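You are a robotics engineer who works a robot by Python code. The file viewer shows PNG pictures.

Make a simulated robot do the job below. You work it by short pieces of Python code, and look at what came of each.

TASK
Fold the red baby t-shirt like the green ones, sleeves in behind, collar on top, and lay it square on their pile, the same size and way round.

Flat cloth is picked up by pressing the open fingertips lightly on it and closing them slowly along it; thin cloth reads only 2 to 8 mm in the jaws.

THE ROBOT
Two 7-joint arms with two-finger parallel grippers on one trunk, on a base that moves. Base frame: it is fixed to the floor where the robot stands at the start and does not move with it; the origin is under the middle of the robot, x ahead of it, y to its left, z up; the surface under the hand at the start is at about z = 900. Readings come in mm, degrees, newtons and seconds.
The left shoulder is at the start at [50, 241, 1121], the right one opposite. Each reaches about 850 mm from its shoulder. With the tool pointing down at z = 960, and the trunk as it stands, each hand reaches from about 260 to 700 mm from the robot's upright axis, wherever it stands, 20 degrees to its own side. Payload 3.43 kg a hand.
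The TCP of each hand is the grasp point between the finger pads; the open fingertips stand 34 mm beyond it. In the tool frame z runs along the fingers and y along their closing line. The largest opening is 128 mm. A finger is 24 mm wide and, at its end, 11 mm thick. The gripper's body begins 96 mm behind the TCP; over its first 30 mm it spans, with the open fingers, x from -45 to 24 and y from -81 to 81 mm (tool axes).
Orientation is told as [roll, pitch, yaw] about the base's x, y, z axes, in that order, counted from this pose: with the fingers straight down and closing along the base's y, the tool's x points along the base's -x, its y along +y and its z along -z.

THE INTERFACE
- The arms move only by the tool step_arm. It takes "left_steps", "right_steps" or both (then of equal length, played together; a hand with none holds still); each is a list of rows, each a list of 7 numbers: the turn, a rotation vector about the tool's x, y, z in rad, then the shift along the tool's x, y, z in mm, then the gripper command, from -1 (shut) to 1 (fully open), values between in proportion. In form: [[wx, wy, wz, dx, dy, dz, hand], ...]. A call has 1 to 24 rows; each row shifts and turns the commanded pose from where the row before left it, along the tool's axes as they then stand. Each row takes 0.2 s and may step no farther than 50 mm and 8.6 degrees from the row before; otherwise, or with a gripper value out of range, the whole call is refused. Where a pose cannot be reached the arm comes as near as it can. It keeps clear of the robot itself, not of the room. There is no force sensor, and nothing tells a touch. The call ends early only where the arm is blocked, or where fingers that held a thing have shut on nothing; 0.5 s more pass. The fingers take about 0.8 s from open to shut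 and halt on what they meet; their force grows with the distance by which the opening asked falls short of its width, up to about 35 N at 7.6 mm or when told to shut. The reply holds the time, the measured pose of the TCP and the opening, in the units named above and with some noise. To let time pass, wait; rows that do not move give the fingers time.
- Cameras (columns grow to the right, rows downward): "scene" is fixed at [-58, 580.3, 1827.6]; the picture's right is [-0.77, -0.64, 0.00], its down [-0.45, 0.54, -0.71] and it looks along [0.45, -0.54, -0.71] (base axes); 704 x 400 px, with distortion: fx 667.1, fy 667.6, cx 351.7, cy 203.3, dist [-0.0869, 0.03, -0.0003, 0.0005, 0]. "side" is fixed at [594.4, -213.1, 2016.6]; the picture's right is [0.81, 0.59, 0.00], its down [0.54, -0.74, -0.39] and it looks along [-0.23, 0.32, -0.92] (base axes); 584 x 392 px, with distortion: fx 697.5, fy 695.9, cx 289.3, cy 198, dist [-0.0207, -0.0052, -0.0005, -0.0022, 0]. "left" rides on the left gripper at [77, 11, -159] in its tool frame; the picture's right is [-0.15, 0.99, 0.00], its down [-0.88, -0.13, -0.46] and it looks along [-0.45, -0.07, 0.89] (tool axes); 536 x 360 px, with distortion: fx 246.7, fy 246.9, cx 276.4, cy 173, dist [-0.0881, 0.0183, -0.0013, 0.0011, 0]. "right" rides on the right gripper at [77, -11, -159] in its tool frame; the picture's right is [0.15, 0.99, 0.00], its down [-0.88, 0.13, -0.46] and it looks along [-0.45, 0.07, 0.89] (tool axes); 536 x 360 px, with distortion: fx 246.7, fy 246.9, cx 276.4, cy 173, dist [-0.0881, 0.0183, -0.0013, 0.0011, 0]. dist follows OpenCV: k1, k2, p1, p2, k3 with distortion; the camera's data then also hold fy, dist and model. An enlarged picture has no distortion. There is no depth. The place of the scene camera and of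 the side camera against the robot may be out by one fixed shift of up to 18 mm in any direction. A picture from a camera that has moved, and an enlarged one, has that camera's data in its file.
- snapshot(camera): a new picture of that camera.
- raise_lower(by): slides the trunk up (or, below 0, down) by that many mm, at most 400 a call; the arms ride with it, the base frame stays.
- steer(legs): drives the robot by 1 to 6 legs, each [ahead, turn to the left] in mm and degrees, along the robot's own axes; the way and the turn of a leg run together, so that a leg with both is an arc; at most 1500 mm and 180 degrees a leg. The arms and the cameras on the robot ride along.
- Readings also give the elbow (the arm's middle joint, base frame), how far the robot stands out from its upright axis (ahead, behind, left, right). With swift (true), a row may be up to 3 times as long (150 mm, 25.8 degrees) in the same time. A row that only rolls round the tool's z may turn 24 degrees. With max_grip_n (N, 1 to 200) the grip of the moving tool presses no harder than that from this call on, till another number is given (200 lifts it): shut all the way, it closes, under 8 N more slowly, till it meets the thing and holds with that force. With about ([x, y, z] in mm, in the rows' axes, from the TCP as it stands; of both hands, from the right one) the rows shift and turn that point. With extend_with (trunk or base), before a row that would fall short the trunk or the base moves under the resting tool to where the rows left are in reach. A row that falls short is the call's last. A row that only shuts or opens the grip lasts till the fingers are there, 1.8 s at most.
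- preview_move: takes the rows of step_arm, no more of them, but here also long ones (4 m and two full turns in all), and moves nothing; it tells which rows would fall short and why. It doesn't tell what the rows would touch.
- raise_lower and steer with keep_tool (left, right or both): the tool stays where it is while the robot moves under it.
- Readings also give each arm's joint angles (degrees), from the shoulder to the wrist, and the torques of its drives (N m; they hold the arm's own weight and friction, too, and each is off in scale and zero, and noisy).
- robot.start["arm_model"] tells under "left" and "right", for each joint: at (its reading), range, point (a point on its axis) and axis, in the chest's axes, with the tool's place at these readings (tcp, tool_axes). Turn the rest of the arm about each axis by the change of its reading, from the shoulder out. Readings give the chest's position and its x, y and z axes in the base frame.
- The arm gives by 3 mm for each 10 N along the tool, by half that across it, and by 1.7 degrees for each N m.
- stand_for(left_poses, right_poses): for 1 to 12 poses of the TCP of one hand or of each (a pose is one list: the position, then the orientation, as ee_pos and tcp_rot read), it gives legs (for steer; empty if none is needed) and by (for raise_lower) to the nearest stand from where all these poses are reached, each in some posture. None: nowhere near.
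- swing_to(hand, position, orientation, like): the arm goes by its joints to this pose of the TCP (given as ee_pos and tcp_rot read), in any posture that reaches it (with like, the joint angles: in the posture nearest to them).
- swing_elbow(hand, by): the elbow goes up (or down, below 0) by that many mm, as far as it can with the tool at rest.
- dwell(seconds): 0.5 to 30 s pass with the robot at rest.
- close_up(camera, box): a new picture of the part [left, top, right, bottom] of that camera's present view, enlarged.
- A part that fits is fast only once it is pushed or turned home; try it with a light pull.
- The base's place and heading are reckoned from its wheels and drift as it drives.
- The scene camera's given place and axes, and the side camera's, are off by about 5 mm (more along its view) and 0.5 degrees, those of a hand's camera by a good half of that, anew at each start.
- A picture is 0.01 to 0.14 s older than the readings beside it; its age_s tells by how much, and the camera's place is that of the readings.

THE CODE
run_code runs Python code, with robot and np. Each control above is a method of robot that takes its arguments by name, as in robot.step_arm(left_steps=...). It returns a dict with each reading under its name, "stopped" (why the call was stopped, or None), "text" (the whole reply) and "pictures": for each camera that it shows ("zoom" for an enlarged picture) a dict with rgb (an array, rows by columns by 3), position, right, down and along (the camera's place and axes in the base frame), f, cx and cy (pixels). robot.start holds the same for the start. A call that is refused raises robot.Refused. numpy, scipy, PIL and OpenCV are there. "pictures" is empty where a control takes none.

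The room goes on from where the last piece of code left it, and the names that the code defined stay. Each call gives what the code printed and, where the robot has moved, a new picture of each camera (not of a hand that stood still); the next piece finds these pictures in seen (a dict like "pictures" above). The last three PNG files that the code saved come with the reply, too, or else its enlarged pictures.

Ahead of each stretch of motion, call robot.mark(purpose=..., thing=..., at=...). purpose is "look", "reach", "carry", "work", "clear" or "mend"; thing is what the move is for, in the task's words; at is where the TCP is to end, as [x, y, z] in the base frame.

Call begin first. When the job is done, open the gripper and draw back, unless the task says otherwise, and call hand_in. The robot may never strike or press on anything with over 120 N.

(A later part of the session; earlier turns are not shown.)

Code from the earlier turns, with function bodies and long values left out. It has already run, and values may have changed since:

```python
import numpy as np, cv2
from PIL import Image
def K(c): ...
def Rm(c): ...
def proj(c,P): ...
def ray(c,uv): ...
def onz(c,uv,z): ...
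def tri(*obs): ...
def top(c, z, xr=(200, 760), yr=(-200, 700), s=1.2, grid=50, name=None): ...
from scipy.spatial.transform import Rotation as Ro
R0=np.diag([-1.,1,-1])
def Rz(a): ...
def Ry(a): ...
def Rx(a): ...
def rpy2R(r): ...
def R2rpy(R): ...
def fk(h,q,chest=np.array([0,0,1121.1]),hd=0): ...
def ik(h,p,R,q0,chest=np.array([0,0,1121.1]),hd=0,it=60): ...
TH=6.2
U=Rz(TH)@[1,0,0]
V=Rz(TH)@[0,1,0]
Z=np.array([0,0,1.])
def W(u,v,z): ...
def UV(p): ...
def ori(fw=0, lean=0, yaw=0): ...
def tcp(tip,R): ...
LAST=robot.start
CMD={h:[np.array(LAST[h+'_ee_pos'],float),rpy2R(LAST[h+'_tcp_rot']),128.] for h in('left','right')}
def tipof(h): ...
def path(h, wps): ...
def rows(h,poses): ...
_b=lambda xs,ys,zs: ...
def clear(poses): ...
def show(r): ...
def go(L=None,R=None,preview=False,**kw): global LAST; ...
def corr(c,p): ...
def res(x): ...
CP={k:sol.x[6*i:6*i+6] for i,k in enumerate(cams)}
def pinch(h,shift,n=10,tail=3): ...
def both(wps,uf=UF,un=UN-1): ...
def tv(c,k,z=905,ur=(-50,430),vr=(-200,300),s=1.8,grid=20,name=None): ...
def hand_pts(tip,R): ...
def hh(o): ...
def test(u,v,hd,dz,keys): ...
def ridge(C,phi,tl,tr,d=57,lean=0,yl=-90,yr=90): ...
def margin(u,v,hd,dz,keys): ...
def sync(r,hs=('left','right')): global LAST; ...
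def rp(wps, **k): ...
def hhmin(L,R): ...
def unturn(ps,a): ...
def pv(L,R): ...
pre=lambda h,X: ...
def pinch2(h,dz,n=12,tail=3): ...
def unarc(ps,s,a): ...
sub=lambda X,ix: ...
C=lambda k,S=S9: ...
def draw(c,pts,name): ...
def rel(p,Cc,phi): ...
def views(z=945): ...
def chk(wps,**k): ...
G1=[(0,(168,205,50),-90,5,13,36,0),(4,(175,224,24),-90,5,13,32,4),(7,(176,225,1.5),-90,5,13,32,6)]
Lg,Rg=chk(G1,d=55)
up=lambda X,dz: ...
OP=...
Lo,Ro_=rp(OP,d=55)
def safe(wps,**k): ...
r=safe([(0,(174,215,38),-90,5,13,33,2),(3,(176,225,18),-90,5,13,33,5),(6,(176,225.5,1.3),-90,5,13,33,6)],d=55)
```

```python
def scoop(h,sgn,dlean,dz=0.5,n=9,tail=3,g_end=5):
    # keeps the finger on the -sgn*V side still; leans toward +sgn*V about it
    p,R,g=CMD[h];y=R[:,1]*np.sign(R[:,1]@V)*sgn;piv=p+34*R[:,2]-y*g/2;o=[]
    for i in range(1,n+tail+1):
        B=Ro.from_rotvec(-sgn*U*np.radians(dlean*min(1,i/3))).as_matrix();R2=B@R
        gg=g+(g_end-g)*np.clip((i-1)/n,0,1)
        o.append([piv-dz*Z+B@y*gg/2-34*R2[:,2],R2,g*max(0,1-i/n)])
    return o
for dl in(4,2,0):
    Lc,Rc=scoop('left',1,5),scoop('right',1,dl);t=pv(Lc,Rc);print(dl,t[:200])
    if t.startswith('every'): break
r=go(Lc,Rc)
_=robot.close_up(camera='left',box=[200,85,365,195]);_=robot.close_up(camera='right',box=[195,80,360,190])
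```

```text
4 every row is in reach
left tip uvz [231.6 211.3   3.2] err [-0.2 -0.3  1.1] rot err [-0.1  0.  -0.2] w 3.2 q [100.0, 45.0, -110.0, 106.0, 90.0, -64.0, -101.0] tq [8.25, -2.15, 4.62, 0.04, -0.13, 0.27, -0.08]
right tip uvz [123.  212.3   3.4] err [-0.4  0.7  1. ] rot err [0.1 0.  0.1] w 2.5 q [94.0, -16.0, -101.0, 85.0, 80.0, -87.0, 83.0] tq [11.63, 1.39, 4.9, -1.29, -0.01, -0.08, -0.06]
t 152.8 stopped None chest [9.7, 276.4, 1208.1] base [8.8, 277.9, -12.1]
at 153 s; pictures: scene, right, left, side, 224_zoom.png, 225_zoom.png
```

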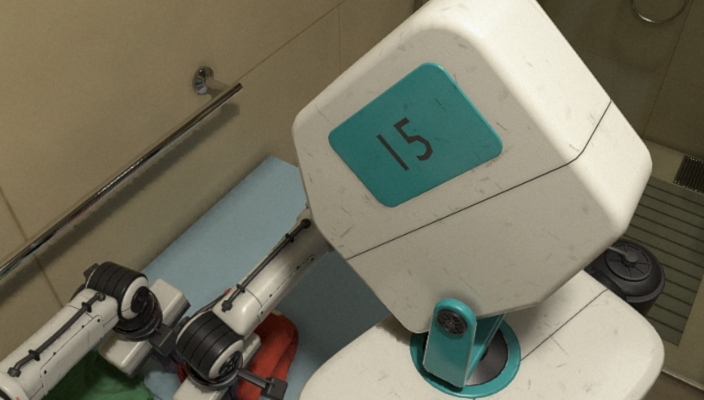

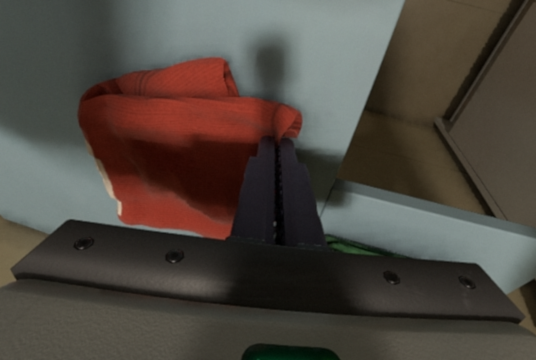

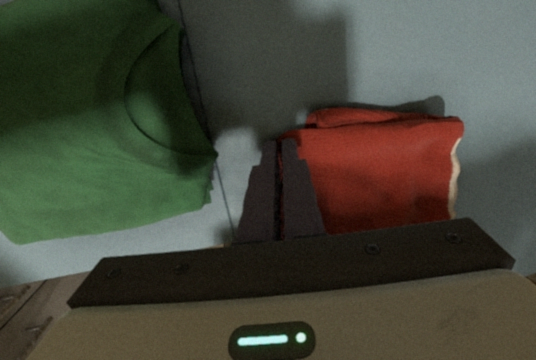

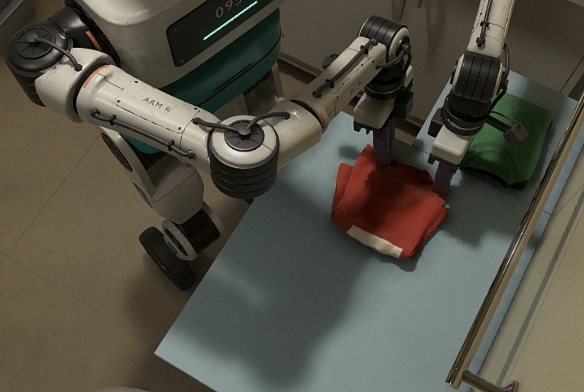

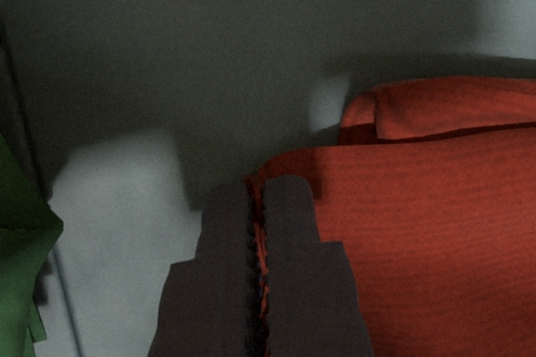

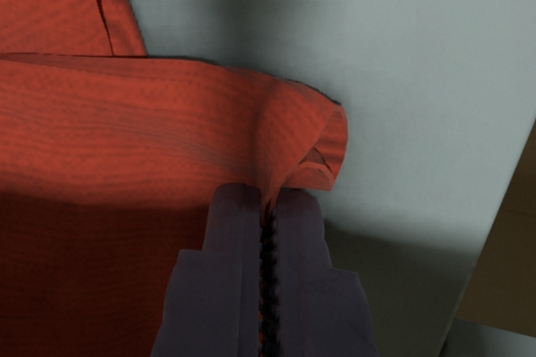

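```python
robot.mark(purpose='mend',thing='red t-shirt, open the half fold',at=tcp(*ridge((176,-126,9),-90,14,22,d=55)['left']).tolist())
r=safe([(0,(176,213,2),-90,5,13,0,10.5),(2,(176,209,16),-90,5,13,0,9),(6,(176,188,68),-90,5,13,0,5),(10,(176,140,125),-90,6,14,0,2),(14,(176,78,156),-90,8,16,0,0)],d=55)
_=robot.close_up(camera='side',box=[290,110,500,300]);_=robot.close_up(camera='right',box=[180,30,440,205]);_=robot.close_up(camera='left',box=[130,70,370,230])
```

```text
(31, 104) 37 every row is in reach
left tip uvz [232.6  77.6 156.3] err [ 0.1 -0.4  0.2] rot err [ 0.1 -0.2 -0.1] w 3.2 q [113.0, 11.0, -102.0, 76.0, 105.0, -88.0, -99.0] tq [10.71, 0.82, 4.26, -1.83, -0.29, -0.02, 0.02]
right tip uvz [124.1  78.2 156.1] err [ 0.4  0.3 -0.3] rot err [-0.2  0.2  0. ] w 2.5 q [104.0, 18.0, -84.0, 108.0, 91.0, -91.0, 72.0] tq [13.3, 0.95, 6.33, -2.42, -0.26, 0.23, 0.01]
t 156.1 stopped None chest [10.2, 276.6, 1207.5] base [8.8, 277.9, -12.1]
at 156 s; pictures: scene, right, left, side, 229_zoom.png, 230_zoom.png, 231_zoom.png
```

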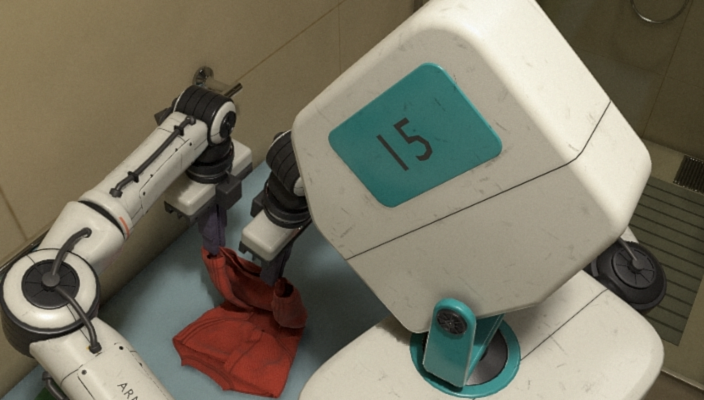

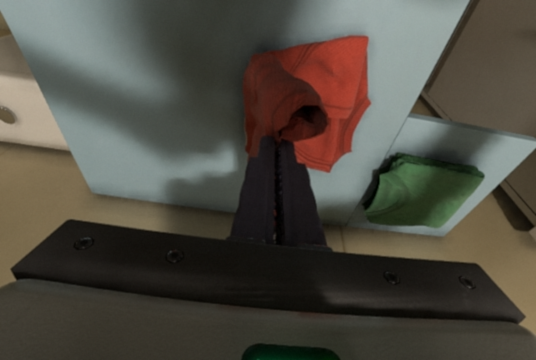

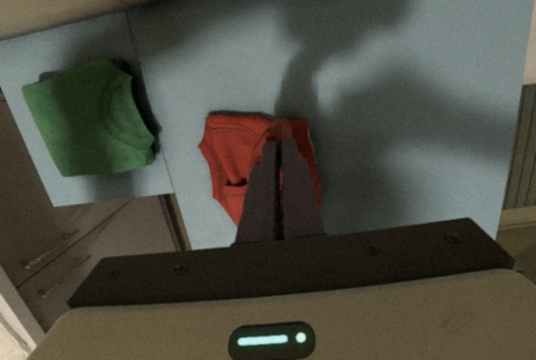

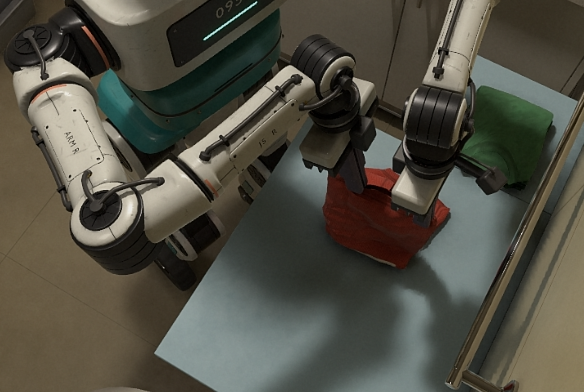

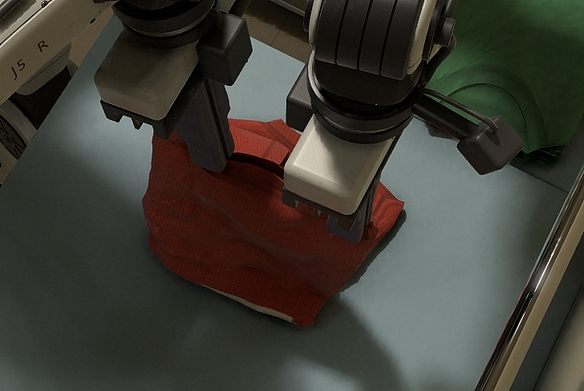

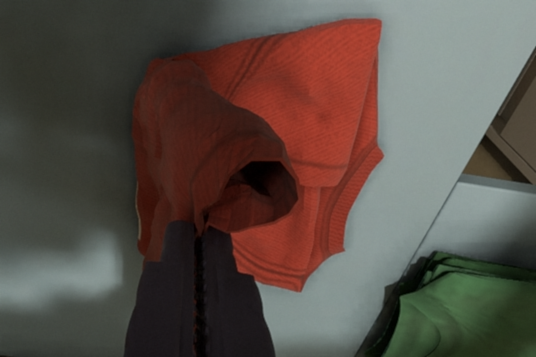

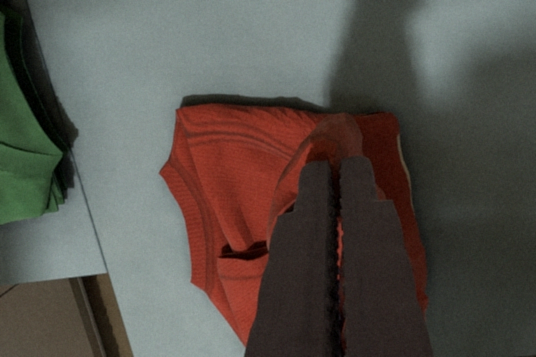

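```python
r=robot.steer(legs=[[0,-16]],keep_tool='both');sync(r)
r=safe([(0,(176,78,156),-90,8,16,0,0),(4,(176,5,145),-90,10,18,0,-3),(8,(176,-62,95),-90,11,19,0,-3),(12,(176,-106,42),-90,12,20,0,-2),(15,(176,-124,11),-90,12,20,0,0)],d=55)
tv(robot.close_up(camera='side',box=[250,130,500,390])['pictures']['zoom'],'side',z=912,ur=(20,310),vr=(-170,240),s=2.4,name='a.png')
tv(robot.close_up(camera='scene',box=[130,210,330,400])['pictures']['zoom'],'scene',z=912,ur=(20,310),vr=(-170,240),s=2.4,name='b.png')
Image.fromarray(robot.close_up(camera='right',box=[220,50,520,250])['pictures']['zoom']['rgb']).save('c.png')
```

```text
left tip uvz [232.9  78.2 156.3] err [0. 0. 0.] rot err [0. 0. 0.] w 3.2 q [117.0, 35.0, -106.0, 96.0, 104.0, -89.0, -88.0] tq [9.09, -2.42, 4.93, -1.73, -0.17, -0.06, -0.09]
right tip uvz [124.3  78.3 156.7] err [0. 0. 0.] rot err [0. 0. 0.] w 2.5 q [103.0, -0.0, -83.0, 93.0, 89.0, -88.0, 60.0] tq [12.62, 1.91, 6.25, -1.94, -0.27, 0.42, 0.01]
t 159.7 stopped None chest [10.1, 276.3, 1207.6] base [9.1, 280.2, -28.3]
(53, 116) 36 every row is in reach
left tip uvz [ 233.  -123.9   11.5] err [-0.2  0.1  0.2] rot err [ 0.1 -0.2  0. ] w 3.2 q [95.0, -5.0, -109.0, 47.0, 95.0, -78.0, -94.0] tq [11.25, 0.18, 2.92, -1.7, -0.34, 0.18, -0.14]
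right tip uvz [ 124. -124.   12.] err [-0.4 -0.2  0.3] rot err [ 0.3 -0.1 -0.2] w 2.5 q [85.0, 29.0, -91.0, 100.0, 73.0, -71.0, 39.0] tq [14.27, 0.32, 6.89, -0.18, -0.07, 0.33, 0.07]
t 163.3 stopped None chest [10.0, 276.4, 1207.9] base [9.1, 280.3, -28.3]
at 164 s; pictures: scene, right, left, side, a.png, b.png, c.png
```

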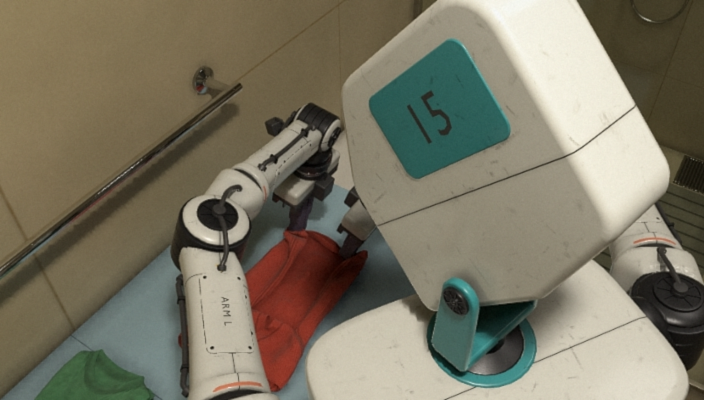

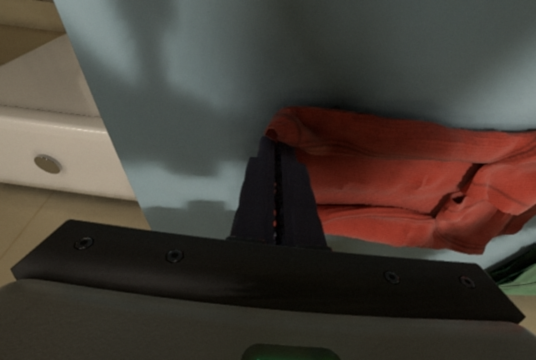

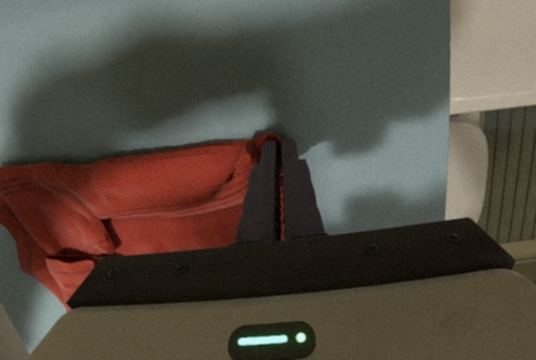

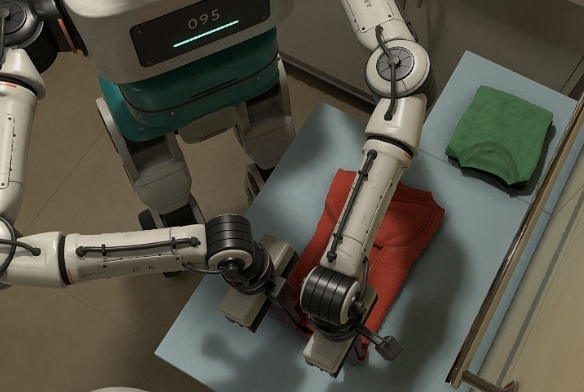

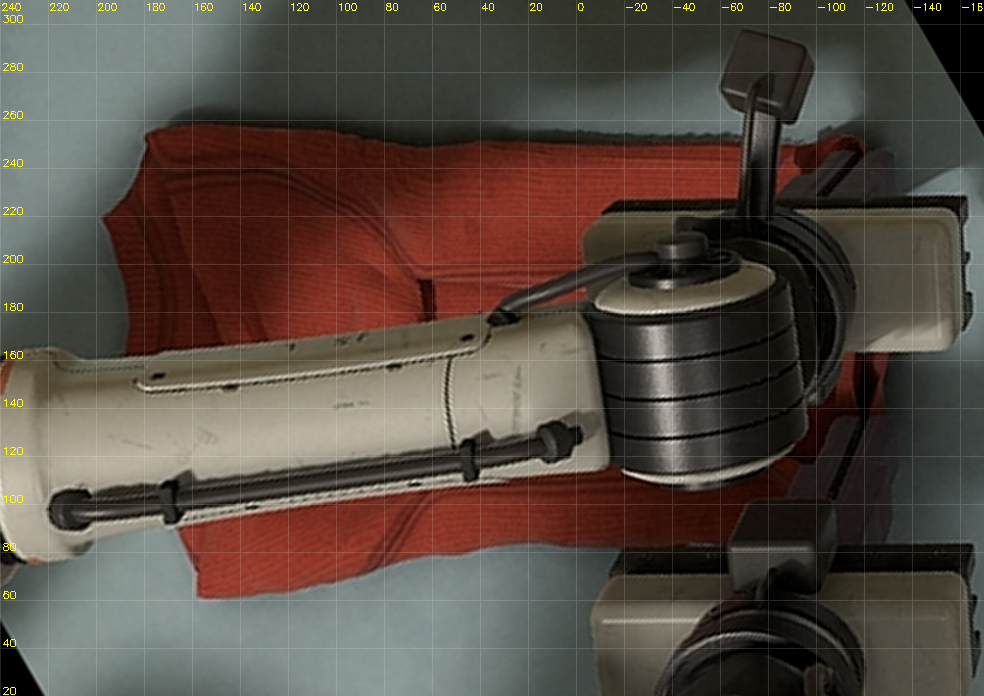

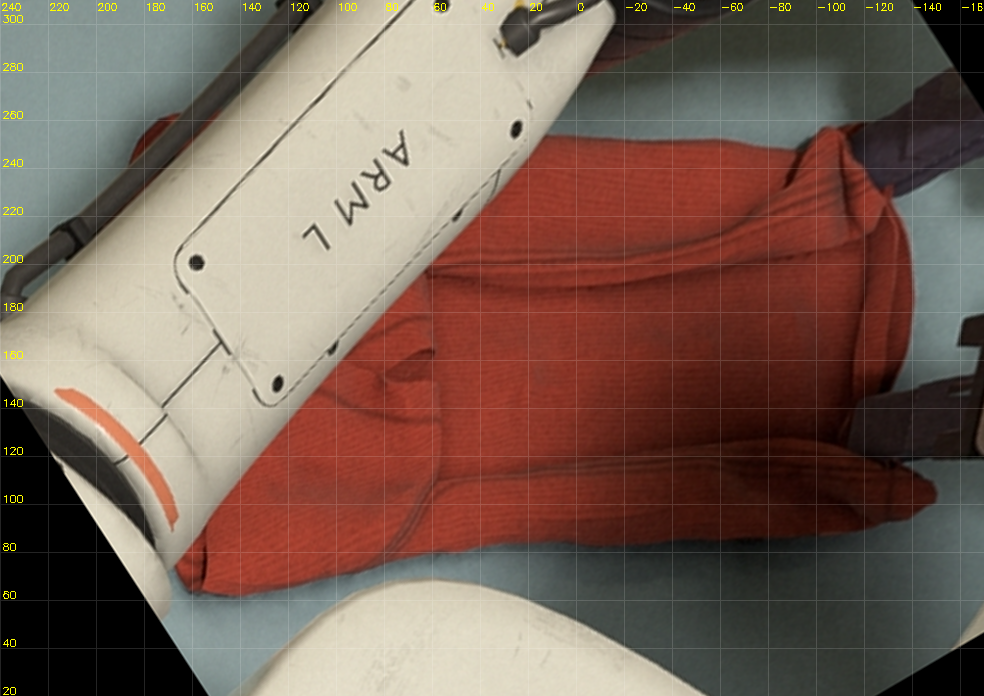

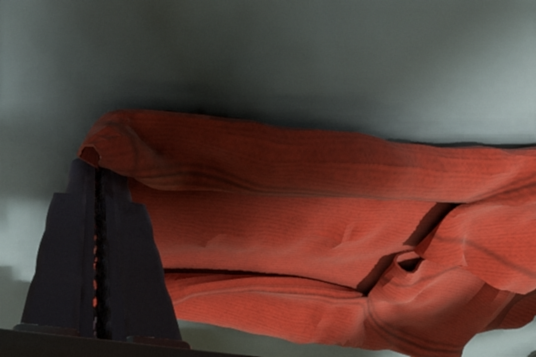

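```python
Lq,Rq=rp([(0,(176,-124,11),-90,12,20,0,0),(1,(176,-124,11),-90,12,20,14,1),(2,(176,-128,11),-90,12,20,26,2),(3,(176,-135,11),-90,12,20,34,4),(5,(176,-148,13),-90,12,20,36,7),(7,(176,-150,45),-90,12,20,36,8)],d=55)
sv={h:list(CMD[h]) for h in CMD}
CMD['left']=list(Lq[-1]);CMD['right']=list(Rq[-1])
Lq+=path('left',[(4,W(235,-70,85),ori(8,3,-172),36),(9,W(235,70,110),ori(4,0,-150),36),(14,W(230,165,115),ori(0,0,-120),36)])
Rq+=path('right',[(4,W(110,-155,75),ori(14,3,8),36),(9,W(95,-158,95),ori(6,0,35),36),(14,W(85,-160,100),ori(0,0,60),36)])
CMD.update(sv)
t=pv(Lq,Rq);print(t,clear(Lq),hhmin(Lq,Rq),np.degrees(np.linalg.norm(np.array(rows('left',Lq))[:,:3],axis=1)).max())
```

```text
every row is in reach (33, 96) 36 6.7283568623843815
at 168 s; pictures: scene, side
```

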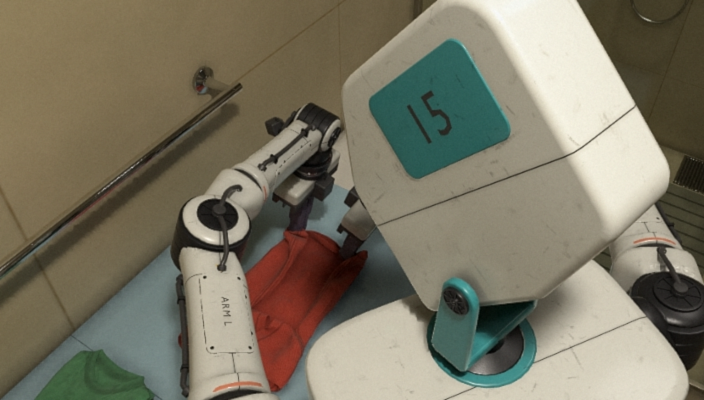

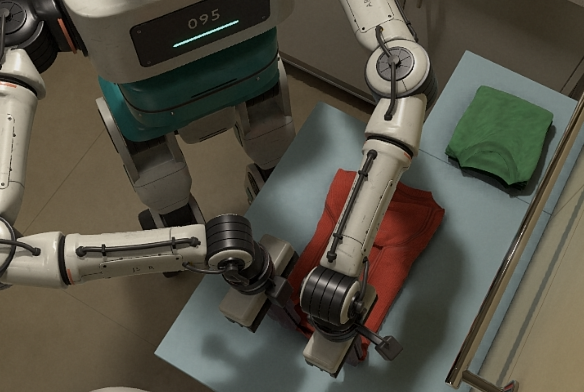

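```python
Lq,Rq=Lq[:7],Rq[:7]
CMD['left']=list(Lq[-1]);CMD['right']=list(Rq[-1])
Lq+=path('left',[(4,W(230,-80,80),ori(8,5,-162),36),(10,W(220,60,105),ori(3,2,-122),36),(16,W(205,150,110),ori(0,0,-90),36)])
Rq+=path('right',[(4,W(115,-155,72),ori(14,5,18),36),(10,W(108,-152,88),ori(5,2,58),36),(16,W(105,-150,90),ori(0,0,90),36)])
CMD.update(sv)
t=pv(Lq,Rq);print(t,clear(Lq),hhmin(Lq,Rq))
robot.mark(purpose='mend',thing='red t-shirt, let go of the hem and reach for the sleeves',at=Lq[-1][0].tolist())
if t.startswith('every'):
    r=go(Lq,Rq)
    tv(robot.close_up(camera='side',box=[250,130,500,390])['pictures']['zoom'],'side',z=912,ur=(20,310),vr=(-170,240),s=2.4,name='a.png')
    tv(robot.close_up(camera='left',box=[110,40,440,260])['pictures']['zoom'],'left',z=912,ur=(20,310),vr=(-170,240),s=2.4,name='b.png')
    tv(robot.close_up(camera='right',box=[110,40,440,260])['pictures']['zoom'],'right',z=912,ur=(20,310),vr=(-170,240),s=2.4,name='c.png')
```

```text
every row is in reach (39, 111) 36
left tip uvz [205.4 150.5 110.7] err [0.3 0.6 0.7] rot err [-0.2 -0.  -0. ] w 34.4 q [119.0, 49.0, -113.0, 108.0, 108.0, -84.0, -1.0] tq [7.87, -4.06, 4.61, -1.64, 0.03, -0.07, -0.13]
right tip uvz [ 105.1 -149.6   90.3] err [0.1 0.5 0.3] rot err [-0.1  0.1  0.2] w 34.4 q [96.0, 19.0, -89.0, 78.0, 95.0, -94.0, -66.0] tq [15.83, 0.06, 6.31, -1.08, 0.03, 0.15, 0.11]
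t 175.7 stopped None chest [10.2, 276.3, 1208.0] base [9.1, 280.2, -28.3]
at 176 s; pictures: scene, right, left, side, a.png, b.png, c.png
```

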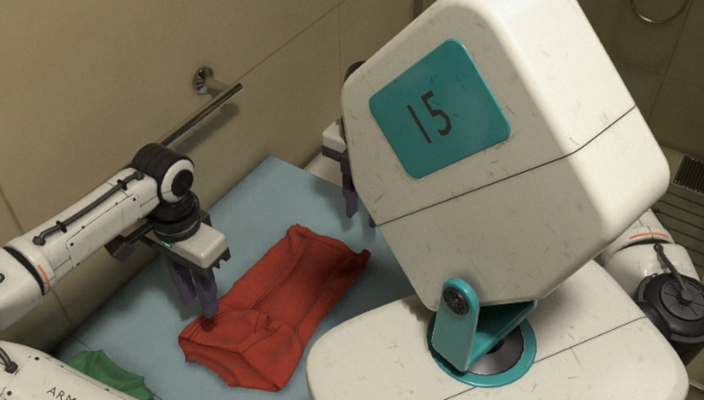

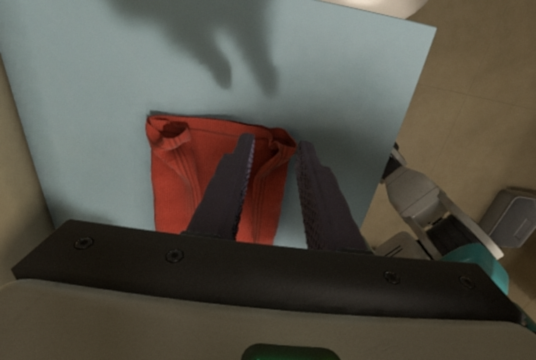

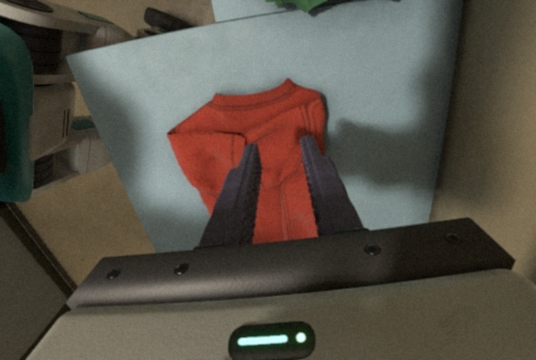

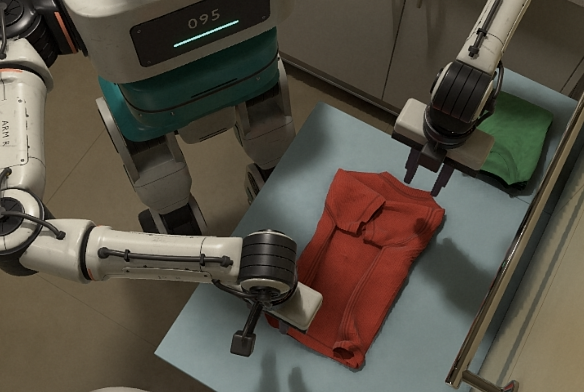

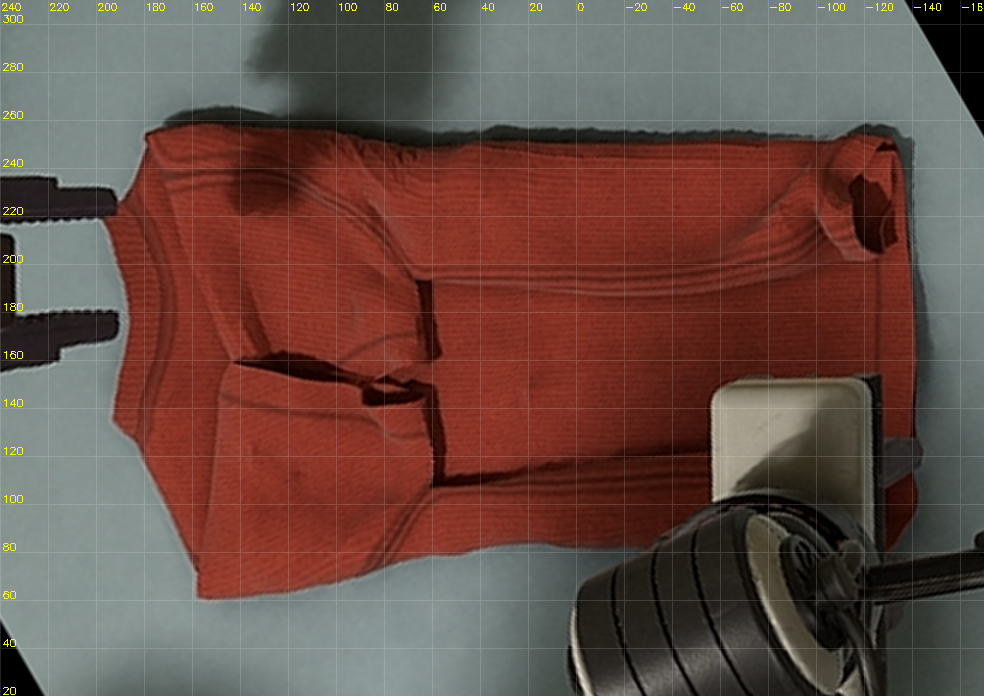

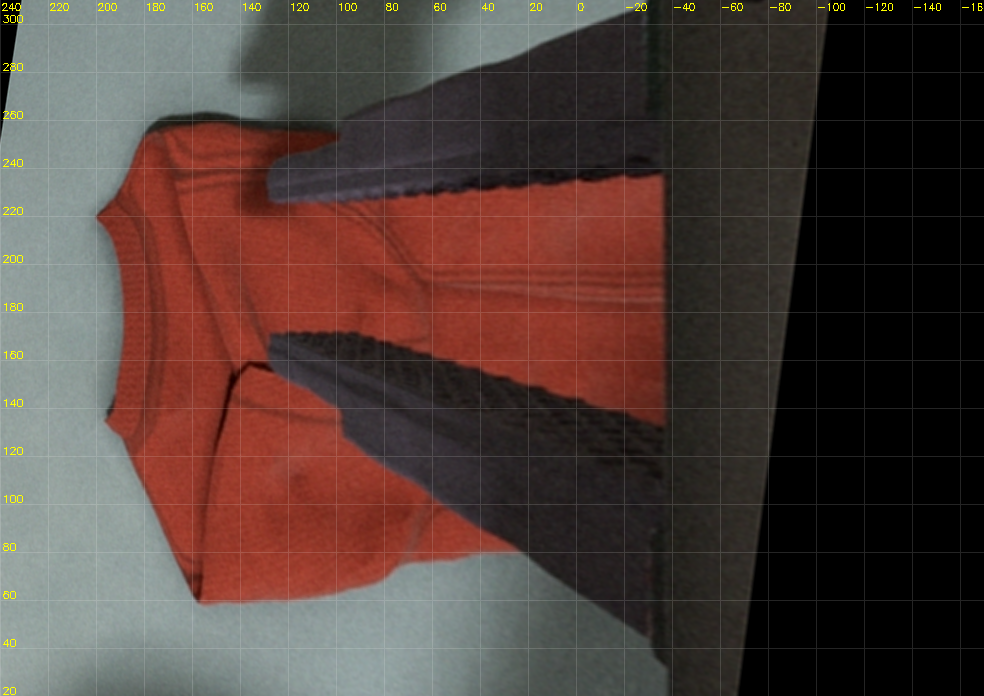

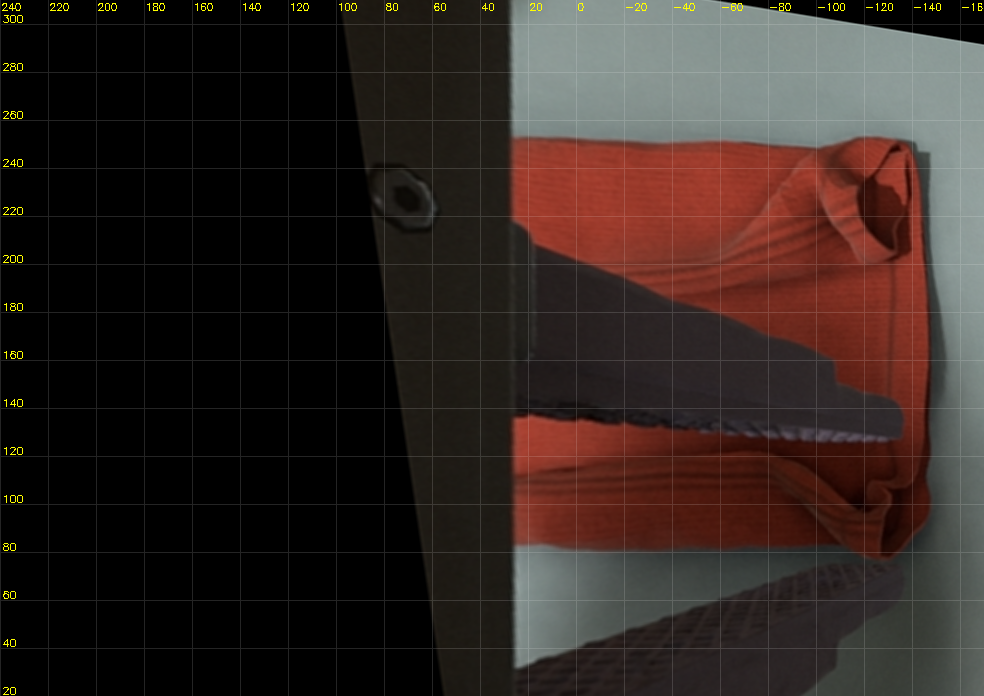

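```python
S12=dict(seen)
e1=robot.close_up(camera='scene',box=[200,285,320,385])['pictures']['zoom']
e2=robot.close_up(camera='scene',box=[260,205,385,310])['pictures']['zoom']
e3=robot.close_up(camera='right',box=[135,95,315,215])['pictures']['zoom']
```

```text
at 176 s; pictures: 248_zoom.png, 249_zoom.png, 250_zoom.png
```

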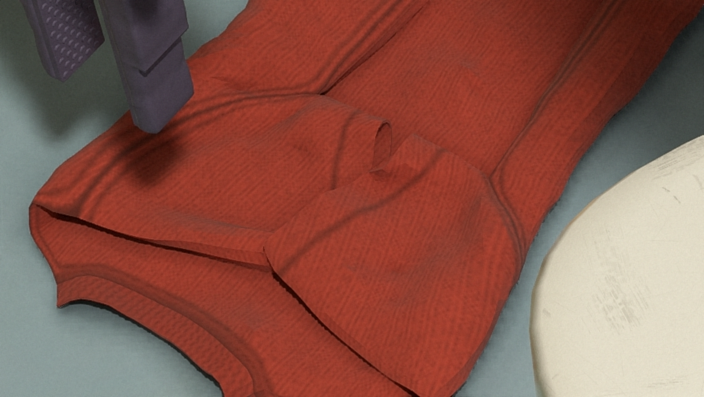

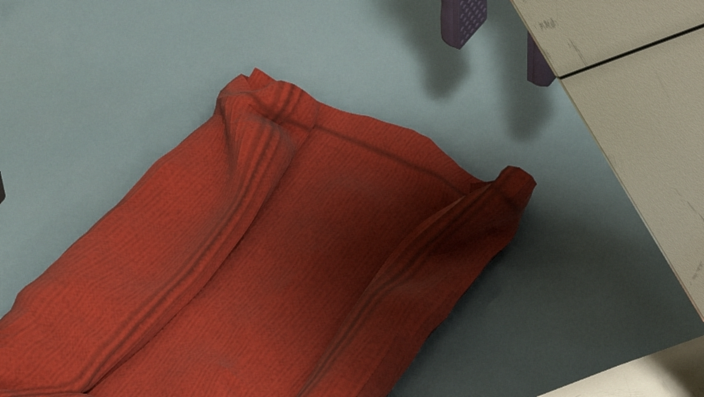

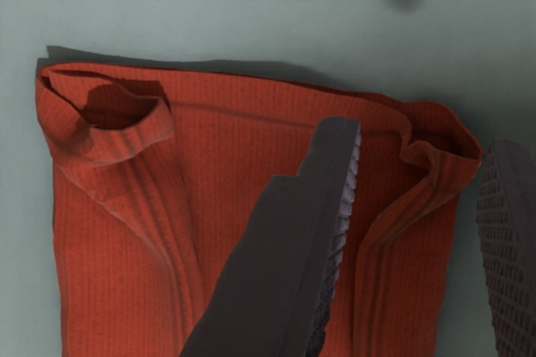

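```python
e4=robot.close_up(camera='side',box=[320,160,450,260])['pictures']['zoom']
e5=robot.close_up(camera='left',box=[160,70,345,200])['pictures']['zoom']
e6=robot.close_up(camera='side',box=[285,290,400,385])['pictures']['zoom']
```

```text
at 176 s; pictures: 251_zoom.png, 252_zoom.png, 253_zoom.png
```

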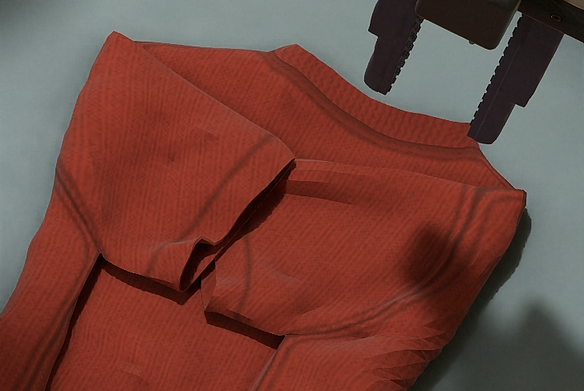

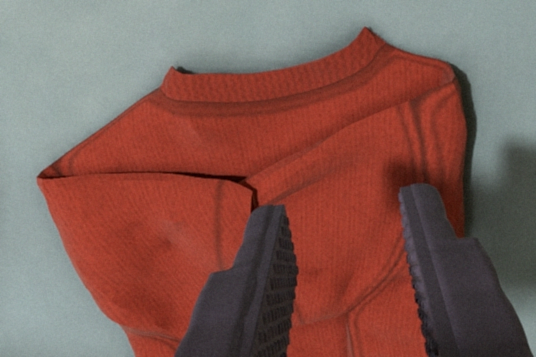

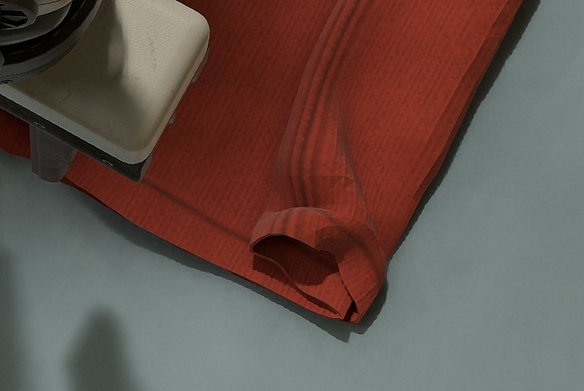

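```python
c1,c2,c3,c4,c5,c6=[corr(e,CP[k]) for e,k in((e1,'scene'),(e2,'scene'),(e3,'right'),(e4,'side'),(e5,'left'),(e6,'side'))]
for nm,o in(('near cuff tip',[(c1,(265,243)),(c4,(294,158)),(c5,(247,180))]),
 ('near cuff low',[(c1,(412,134)),(c4,(181,285))]),
 ('far cuff low',[(c1,(385,122)),(c4,(203,305))]),
 ('far armpit',[(c1,(320,93)),(c4,(285,337))]),
 ('near armpit',[(c1,(492,175)),(c4,(101,254))]),
 ('far shoulder',[(c1,(33,205)),(c4,(526,193)),(c5,(456,72))]),
 ('near shoulder',[(c4,(115,32)),(c5,(37,178))]),
 ('far collar tip',[(c1,(58,309)),(c5,(367,28))]),
 ('near collar tip',[(c4,(297,44)),(c5,(172,67))]),
 ('far flap end',[(c2,(298,88)),(c3,(172,105)),(c6,(252,250))]),
 ('near flap end',[(c2,(533,180)),(c3,(482,155))]),
 ('near seam bend',[(c2,(405,240)),(c3,(358,240))])):
    P,e=tri(*o);print(nm,UV(P).round(),np.round(e,1))
```

```text
near cuff tip [160. 141.  20.] [2.8 1.9 4. ]
near cuff low [146.  63.  18.] [0.3 0.3]
far cuff low [159.  62.  15.] [2. 2.]
far armpit [194.  66.  14.] [0.2 0.2]
near armpit [108.  59.  14.] [0.6 0.6]
far shoulder [255. 176.  17.] [1.1 0.3 1.3]
near shoulder [ 62. 157.  13.] [1.3 1.3]
far collar tip [221. 199.   3.] [0.7 0.7]
near collar tip [135. 195.   6.] [0.7 0.7]
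far flap end [ 207. -130.   20.] [10.4  9.7  0.9]
near flap end [  82. -135.   32.] [2.9 2.9]
near seam bend [123. -84.  13.] [0.9 0.9]
at 176 s; pictures: none, as the robot has not moved
```

```python
def oriz(yaw,tip_dir=None,ang=0):
    # tool yaw, then the wrist leaned toward tip_dir by ang degrees
    R=Rz(TH+yaw)@R0
    if ang: R=Ro.from_rotvec(np.cross(Z,tip_dir)*np.radians(ang)).as_matrix()@R
    return R
dS=Rz(-8.5)@V   # across the sleeve's top edge, outward
RS=oriz(-188.5,-dS,5);RH=oriz(90,-U,4)
L=[(5,W(175,150,88),oriz(-120,-dS,2),36),(11,W(135,148,52),oriz(-168,-dS,4),36),(15,W(122,147,28),RS,36)]
R=[(5,W(110,-122,72),oriz(90,-U,2),34),(11,W(116,-86,44),RH,34),(15,W(118,-76,28),RH,34)]
ps=go(L,R,preview=True)
robot.mark(purpose='mend',thing='red t-shirt, take the near sleeve and the near side seam',at=tcp(W(122,147,5),RS).tolist())
if pv(ps['left'],ps['right']).startswith('every'):
    r=go(ps['left'],ps['right'])
    tv(robot.close_up(camera='left',box=[160,50,400,210])['pictures']['zoom'],'left',z=916,ur=(40,220),vr=(60,220),s=4,name='a.png')
    tv(robot.close_up(camera='right',box=[160,50,400,210])['pictures']['zoom'],'right',z=914,ur=(40,220),vr=(-160,0),s=4,name='b.png')
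```

```text
left rail/wall (67, 140) max step 9.7 8.7
right rail/wall (163, 232) max step 8.4 0.4
every row is in reach
Traceback (most recent call last):
  File "code77", line 14, in <module>
    r=go(ps['left'],ps['right'])
  File "code12", line 44, in go
    r=robot.step_arm(**a,**kw)
Refused: row 8 steps farther than a row can; nothing moved
at 176 s; pictures: scene, side
```

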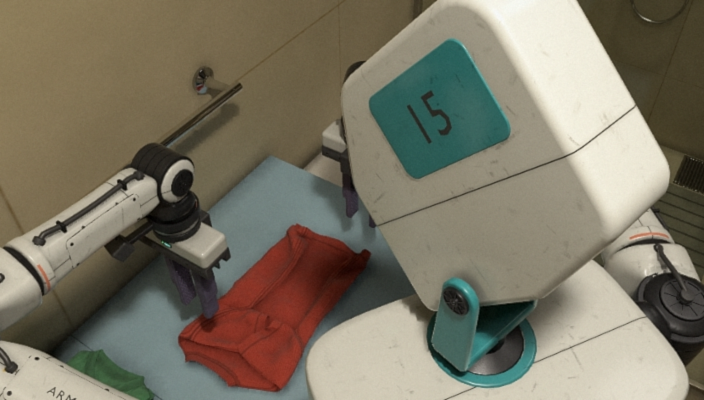

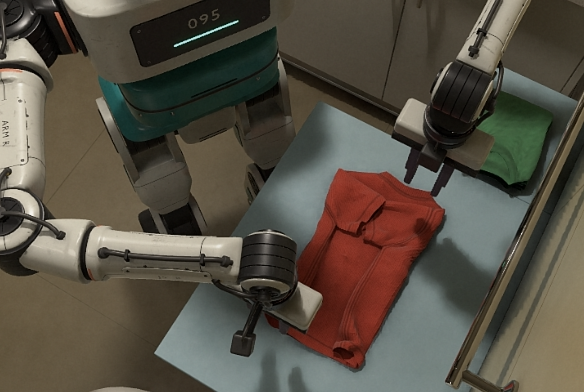

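```python
L=[(5,W(175,150,88),oriz(-120,-dS,2),36),(12,W(135,148,54),oriz(-168,-dS,4),36),(16,W(122,147,30),RS,36)]
R=[(5,W(110,-122,72),oriz(90,-U,2),34),(12,W(116,-86,46),RH,34),(16,W(118,-76,30),RH,34)]
r=go(L,R)
tv(robot.close_up(camera='left',box=[160,50,400,210])['pictures']['zoom'],'left',z=916,ur=(40,220),vr=(60,220),s=4,name='a.png')
tv(robot.close_up(camera='right',box=[160,50,400,210])['pictures']['zoom'],'right',z=914,ur=(40,220),vr=(-160,0),s=4,name='b.png');
```

```text
left tip uvz [122.  146.8  30.1] err [ 0.  -0.4  0.1] rot err [ 0.3 -0.  -0.1] w 34.4 q [108.0, 41.0, -112.0, 120.0, 98.0, -80.0, -79.0] tq [8.31, -1.96, 4.54, -0.18, 0.04, -0.12, -0.02]
right tip uvz [117.9 -76.1  29.8] err [ 0.  -0.  -0.2] rot err [-0.1  0.2 -0. ] w 34.4 q [91.0, 14.0, -92.0, 85.0, 88.0, -85.0, -54.0] tq [15.49, 0.61, 6.08, -0.95, 0.02, 0.21, 0.02]
t 179.3 stopped None chest [10.1, 276.4, 1208.4] base [9.1, 280.3, -28.3]
at 179 s; pictures: scene, right, left, side, a.png, b.png
```

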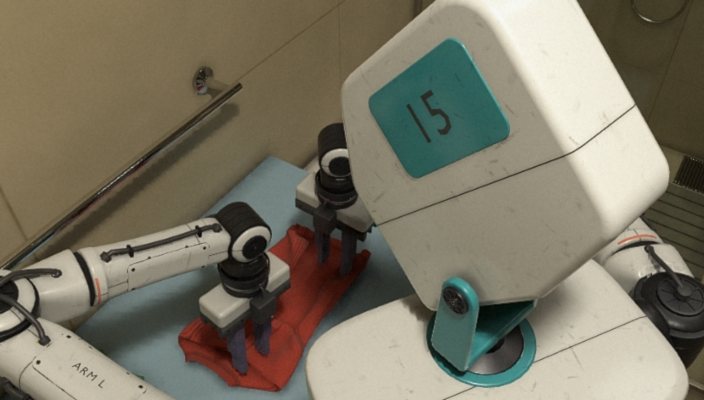

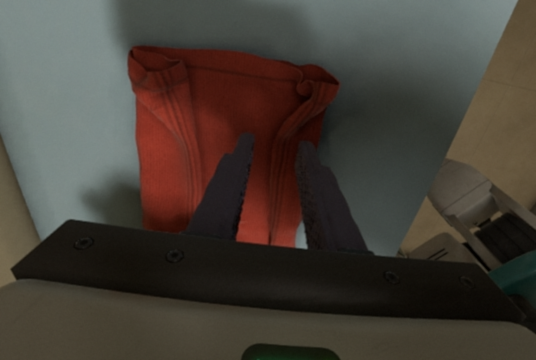

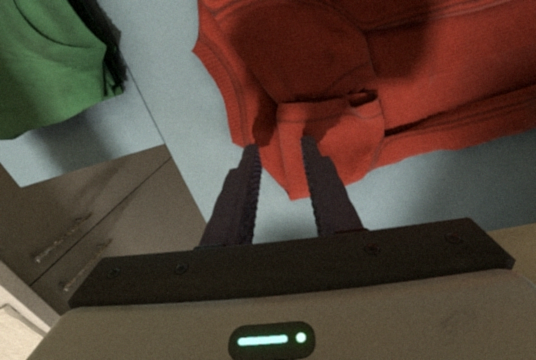

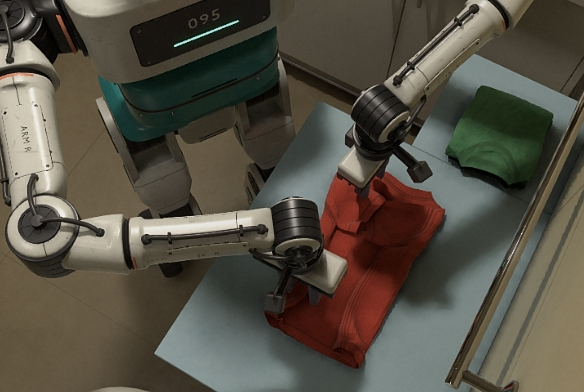

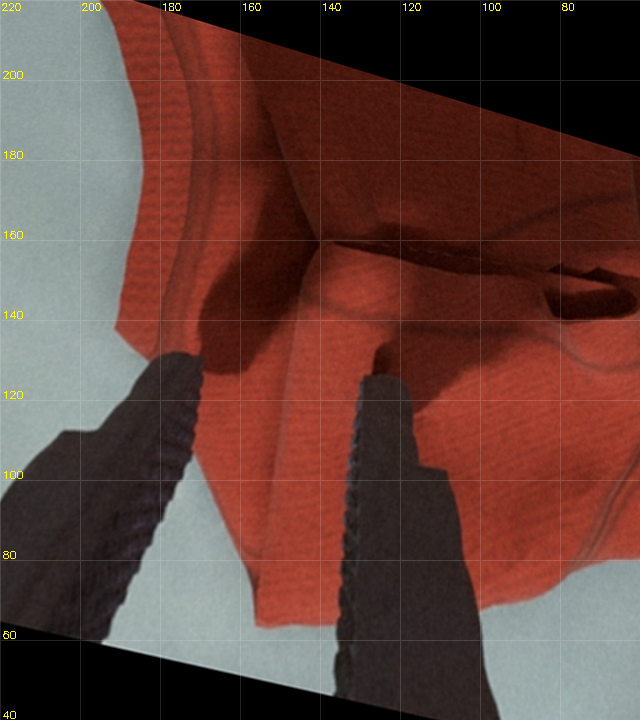

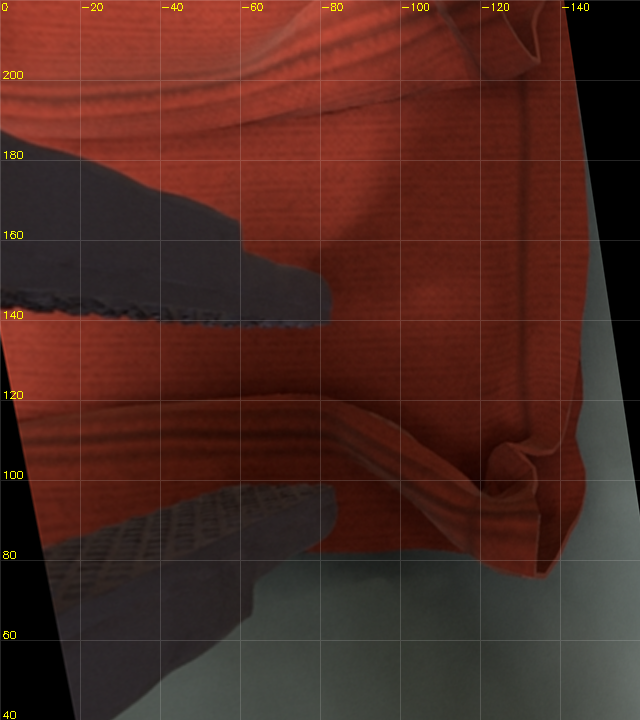

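```python
def sweep(h,move_dir,n=9,tail=3,g_end=3,rise=0):
    # the finger on the +move_dir side sweeps in, the other one stays
    p,R,g=CMD[h];y=R[:,1]*np.sign(R[:,1]@move_dir);o=[]
    for i in range(1,n+tail+1):
        k=np.clip((i-1)/n,0,1);o.append([p-y*(g-g_end)/2*k+rise*Z*np.clip((k-.55)/.45,0,1),R,g*max(0,1-i/n)])
    return o
r=go([(3,W(121,146,12),RS,35),(6,W(121,146,4.6),RS,35)],[(3,W(118,-76,11),RH,34),(6,W(118,-76,3.5),RH,34)])
r=go(sweep('left',dS,rise=2),sweep('right',U,rise=2))
_=robot.close_up(camera='left',box=[185,60,395,200]);_=robot.close_up(camera='right',box=[175,60,385,200]);_=robot.close_up(camera='scene',box=[190,230,380,400])
```

```text
left tip uvz [121.1 146.2   5.6] err [-0.  0.  1.] rot err [ 0.2 -0.1  0. ] w 34.2 q [105.0, 40.0, -113.0, 120.0, 94.0, -78.0, -77.0] tq [7.79, -1.6, 4.01, 0.03, -0.05, 0.09, -0.05]
right tip uvz [117.9 -76.1   3.9] err [ 0.  -0.   0.4] rot err [-0.1  0.2 -0. ] w 34.4 q [88.0, 14.0, -94.0, 84.0, 86.0, -83.0, -54.0] tq [14.98, -0.77, 5.77, -1.08, 0.07, 0.22, -0.01]
t 180.7 stopped None chest [9.8, 276.4, 1208.5] base [9.1, 280.2, -28.3]
left tip uvz [118.6 130.    5.6] err [-0.1 -0.4  0.4] rot err [ 0.3 -0.   0.1] w 2.7 q [104.0, 37.0, -112.0, 118.0, 95.0, -78.0, -77.0] tq [8.0, -0.54, 4.46, -0.23, -0.13, 0.03, -0.09]
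right tip uvz [102.6 -76.    4.6] err [0.1 0.  0.2] rot err [-0.1  0.1  0.1] w 2.3 q [88.0, 16.0, -93.0, 89.0, 86.0, -83.0, -51.0] tq [15.25, 0.03, 6.4, -0.49, 0.0, 0.1, -0.03]
t 183.8 stopped None chest [10.0, 276.4, 1208.4] base [9.1, 280.2, -28.3]
at 184 s; pictures: scene, right, left, side, 264_zoom.png, 265_zoom.png, 266_zoom.png
```

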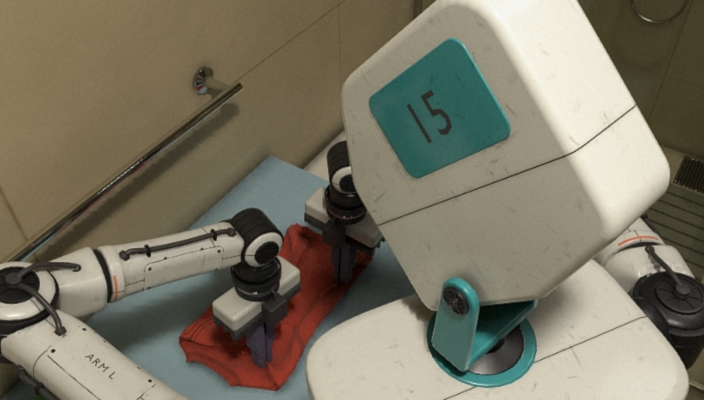

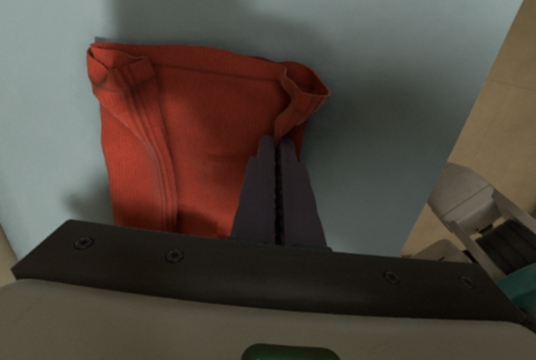

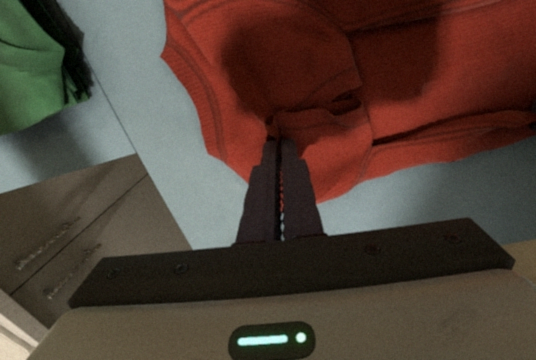

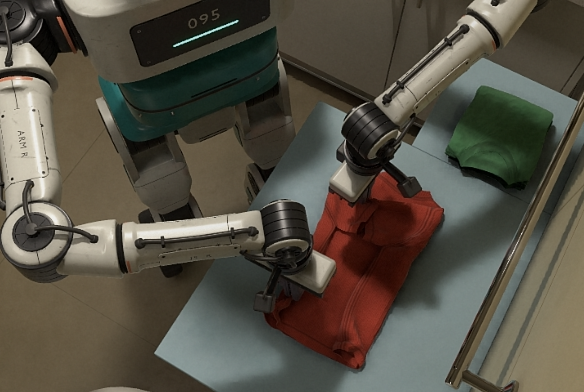

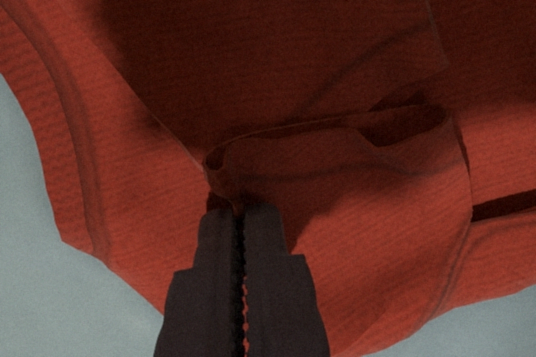

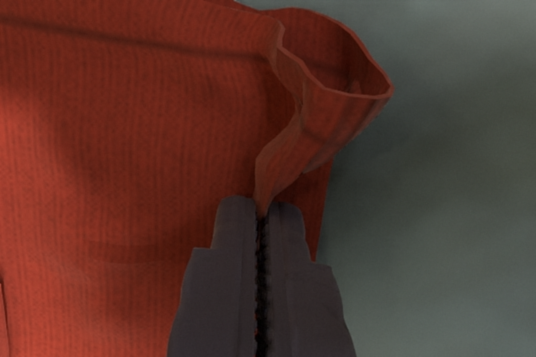

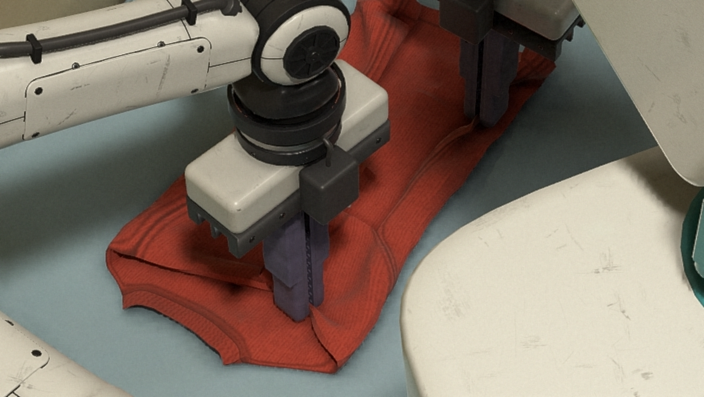

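```python
L=[(3,W(124,129,28),oriz(-189,-dS,3),0),(7,W(152,121,50),oriz(-193),0),(11,W(188,110,42),oriz(-199),0),(15,W(207,105,17),oriz(-202),0)]
R=[(3,W(105,-76,15),oriz(90,-U,2),0),(7,W(119,-76,26),oriz(90,U,3),0),(11,W(138,-76,22),oriz(90,U,9),0),(15,W(149,-76,9),oriz(90,U,12),0)]
ps=go(L,R,preview=True)
robot.mark(purpose='mend',thing='red t-shirt, fold the near side further in',at=ps['left'][-1][0].tolist())
if pv(ps['left'],ps['right']).startswith('every'):
    r=go(ps['left'],ps['right'])
    tv(robot.close_up(camera='side',box=[250,130,500,390])['pictures']['zoom'],'side',z=912,ur=(20,310),vr=(-170,240),s=2.4,name='a.png')
    Image.fromarray(robot.close_up(camera='scene',box=[170,210,380,400])['pictures']['zoom']['rgb']).save('b.png')
    Image.fromarray(robot.close_up(camera='left',box=[150,60,450,260])['pictures']['zoom']['rgb']).save('c.png')
```

```text
left rail/wall (47, 108) max step 10.6 1.7
right rail/wall (78, 156) max step 6.3 1.7
every row is in reach
left tip uvz [206.9 105.2  17.5] err [-0.   0.2  0.5] rot err [ 0.   0.1 -0.1] w 2.7 q [103.0, 41.0, -110.0, 102.0, 97.0, -77.0, -109.0] tq [9.26, -0.85, 4.89, -0.31, -0.13, 0.13, -0.08]
right tip uvz [149.  -76.8   8.9] err [ 0.1 -0.8 -0.2] rot err [0.1 0.1 0. ] w 2.3 q [88.0, -8.0, -93.0, 42.0, 94.0, -98.0, -74.0] tq [17.17, -0.35, 4.16, -0.67, 0.11, -0.08, 0.05]
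t 187.7 stopped None chest [10.0, 276.2, 1208.0] base [9.1, 280.2, -28.3]
at 188 s; pictures: scene, right, left, side, a.png, b.png, c.png
```

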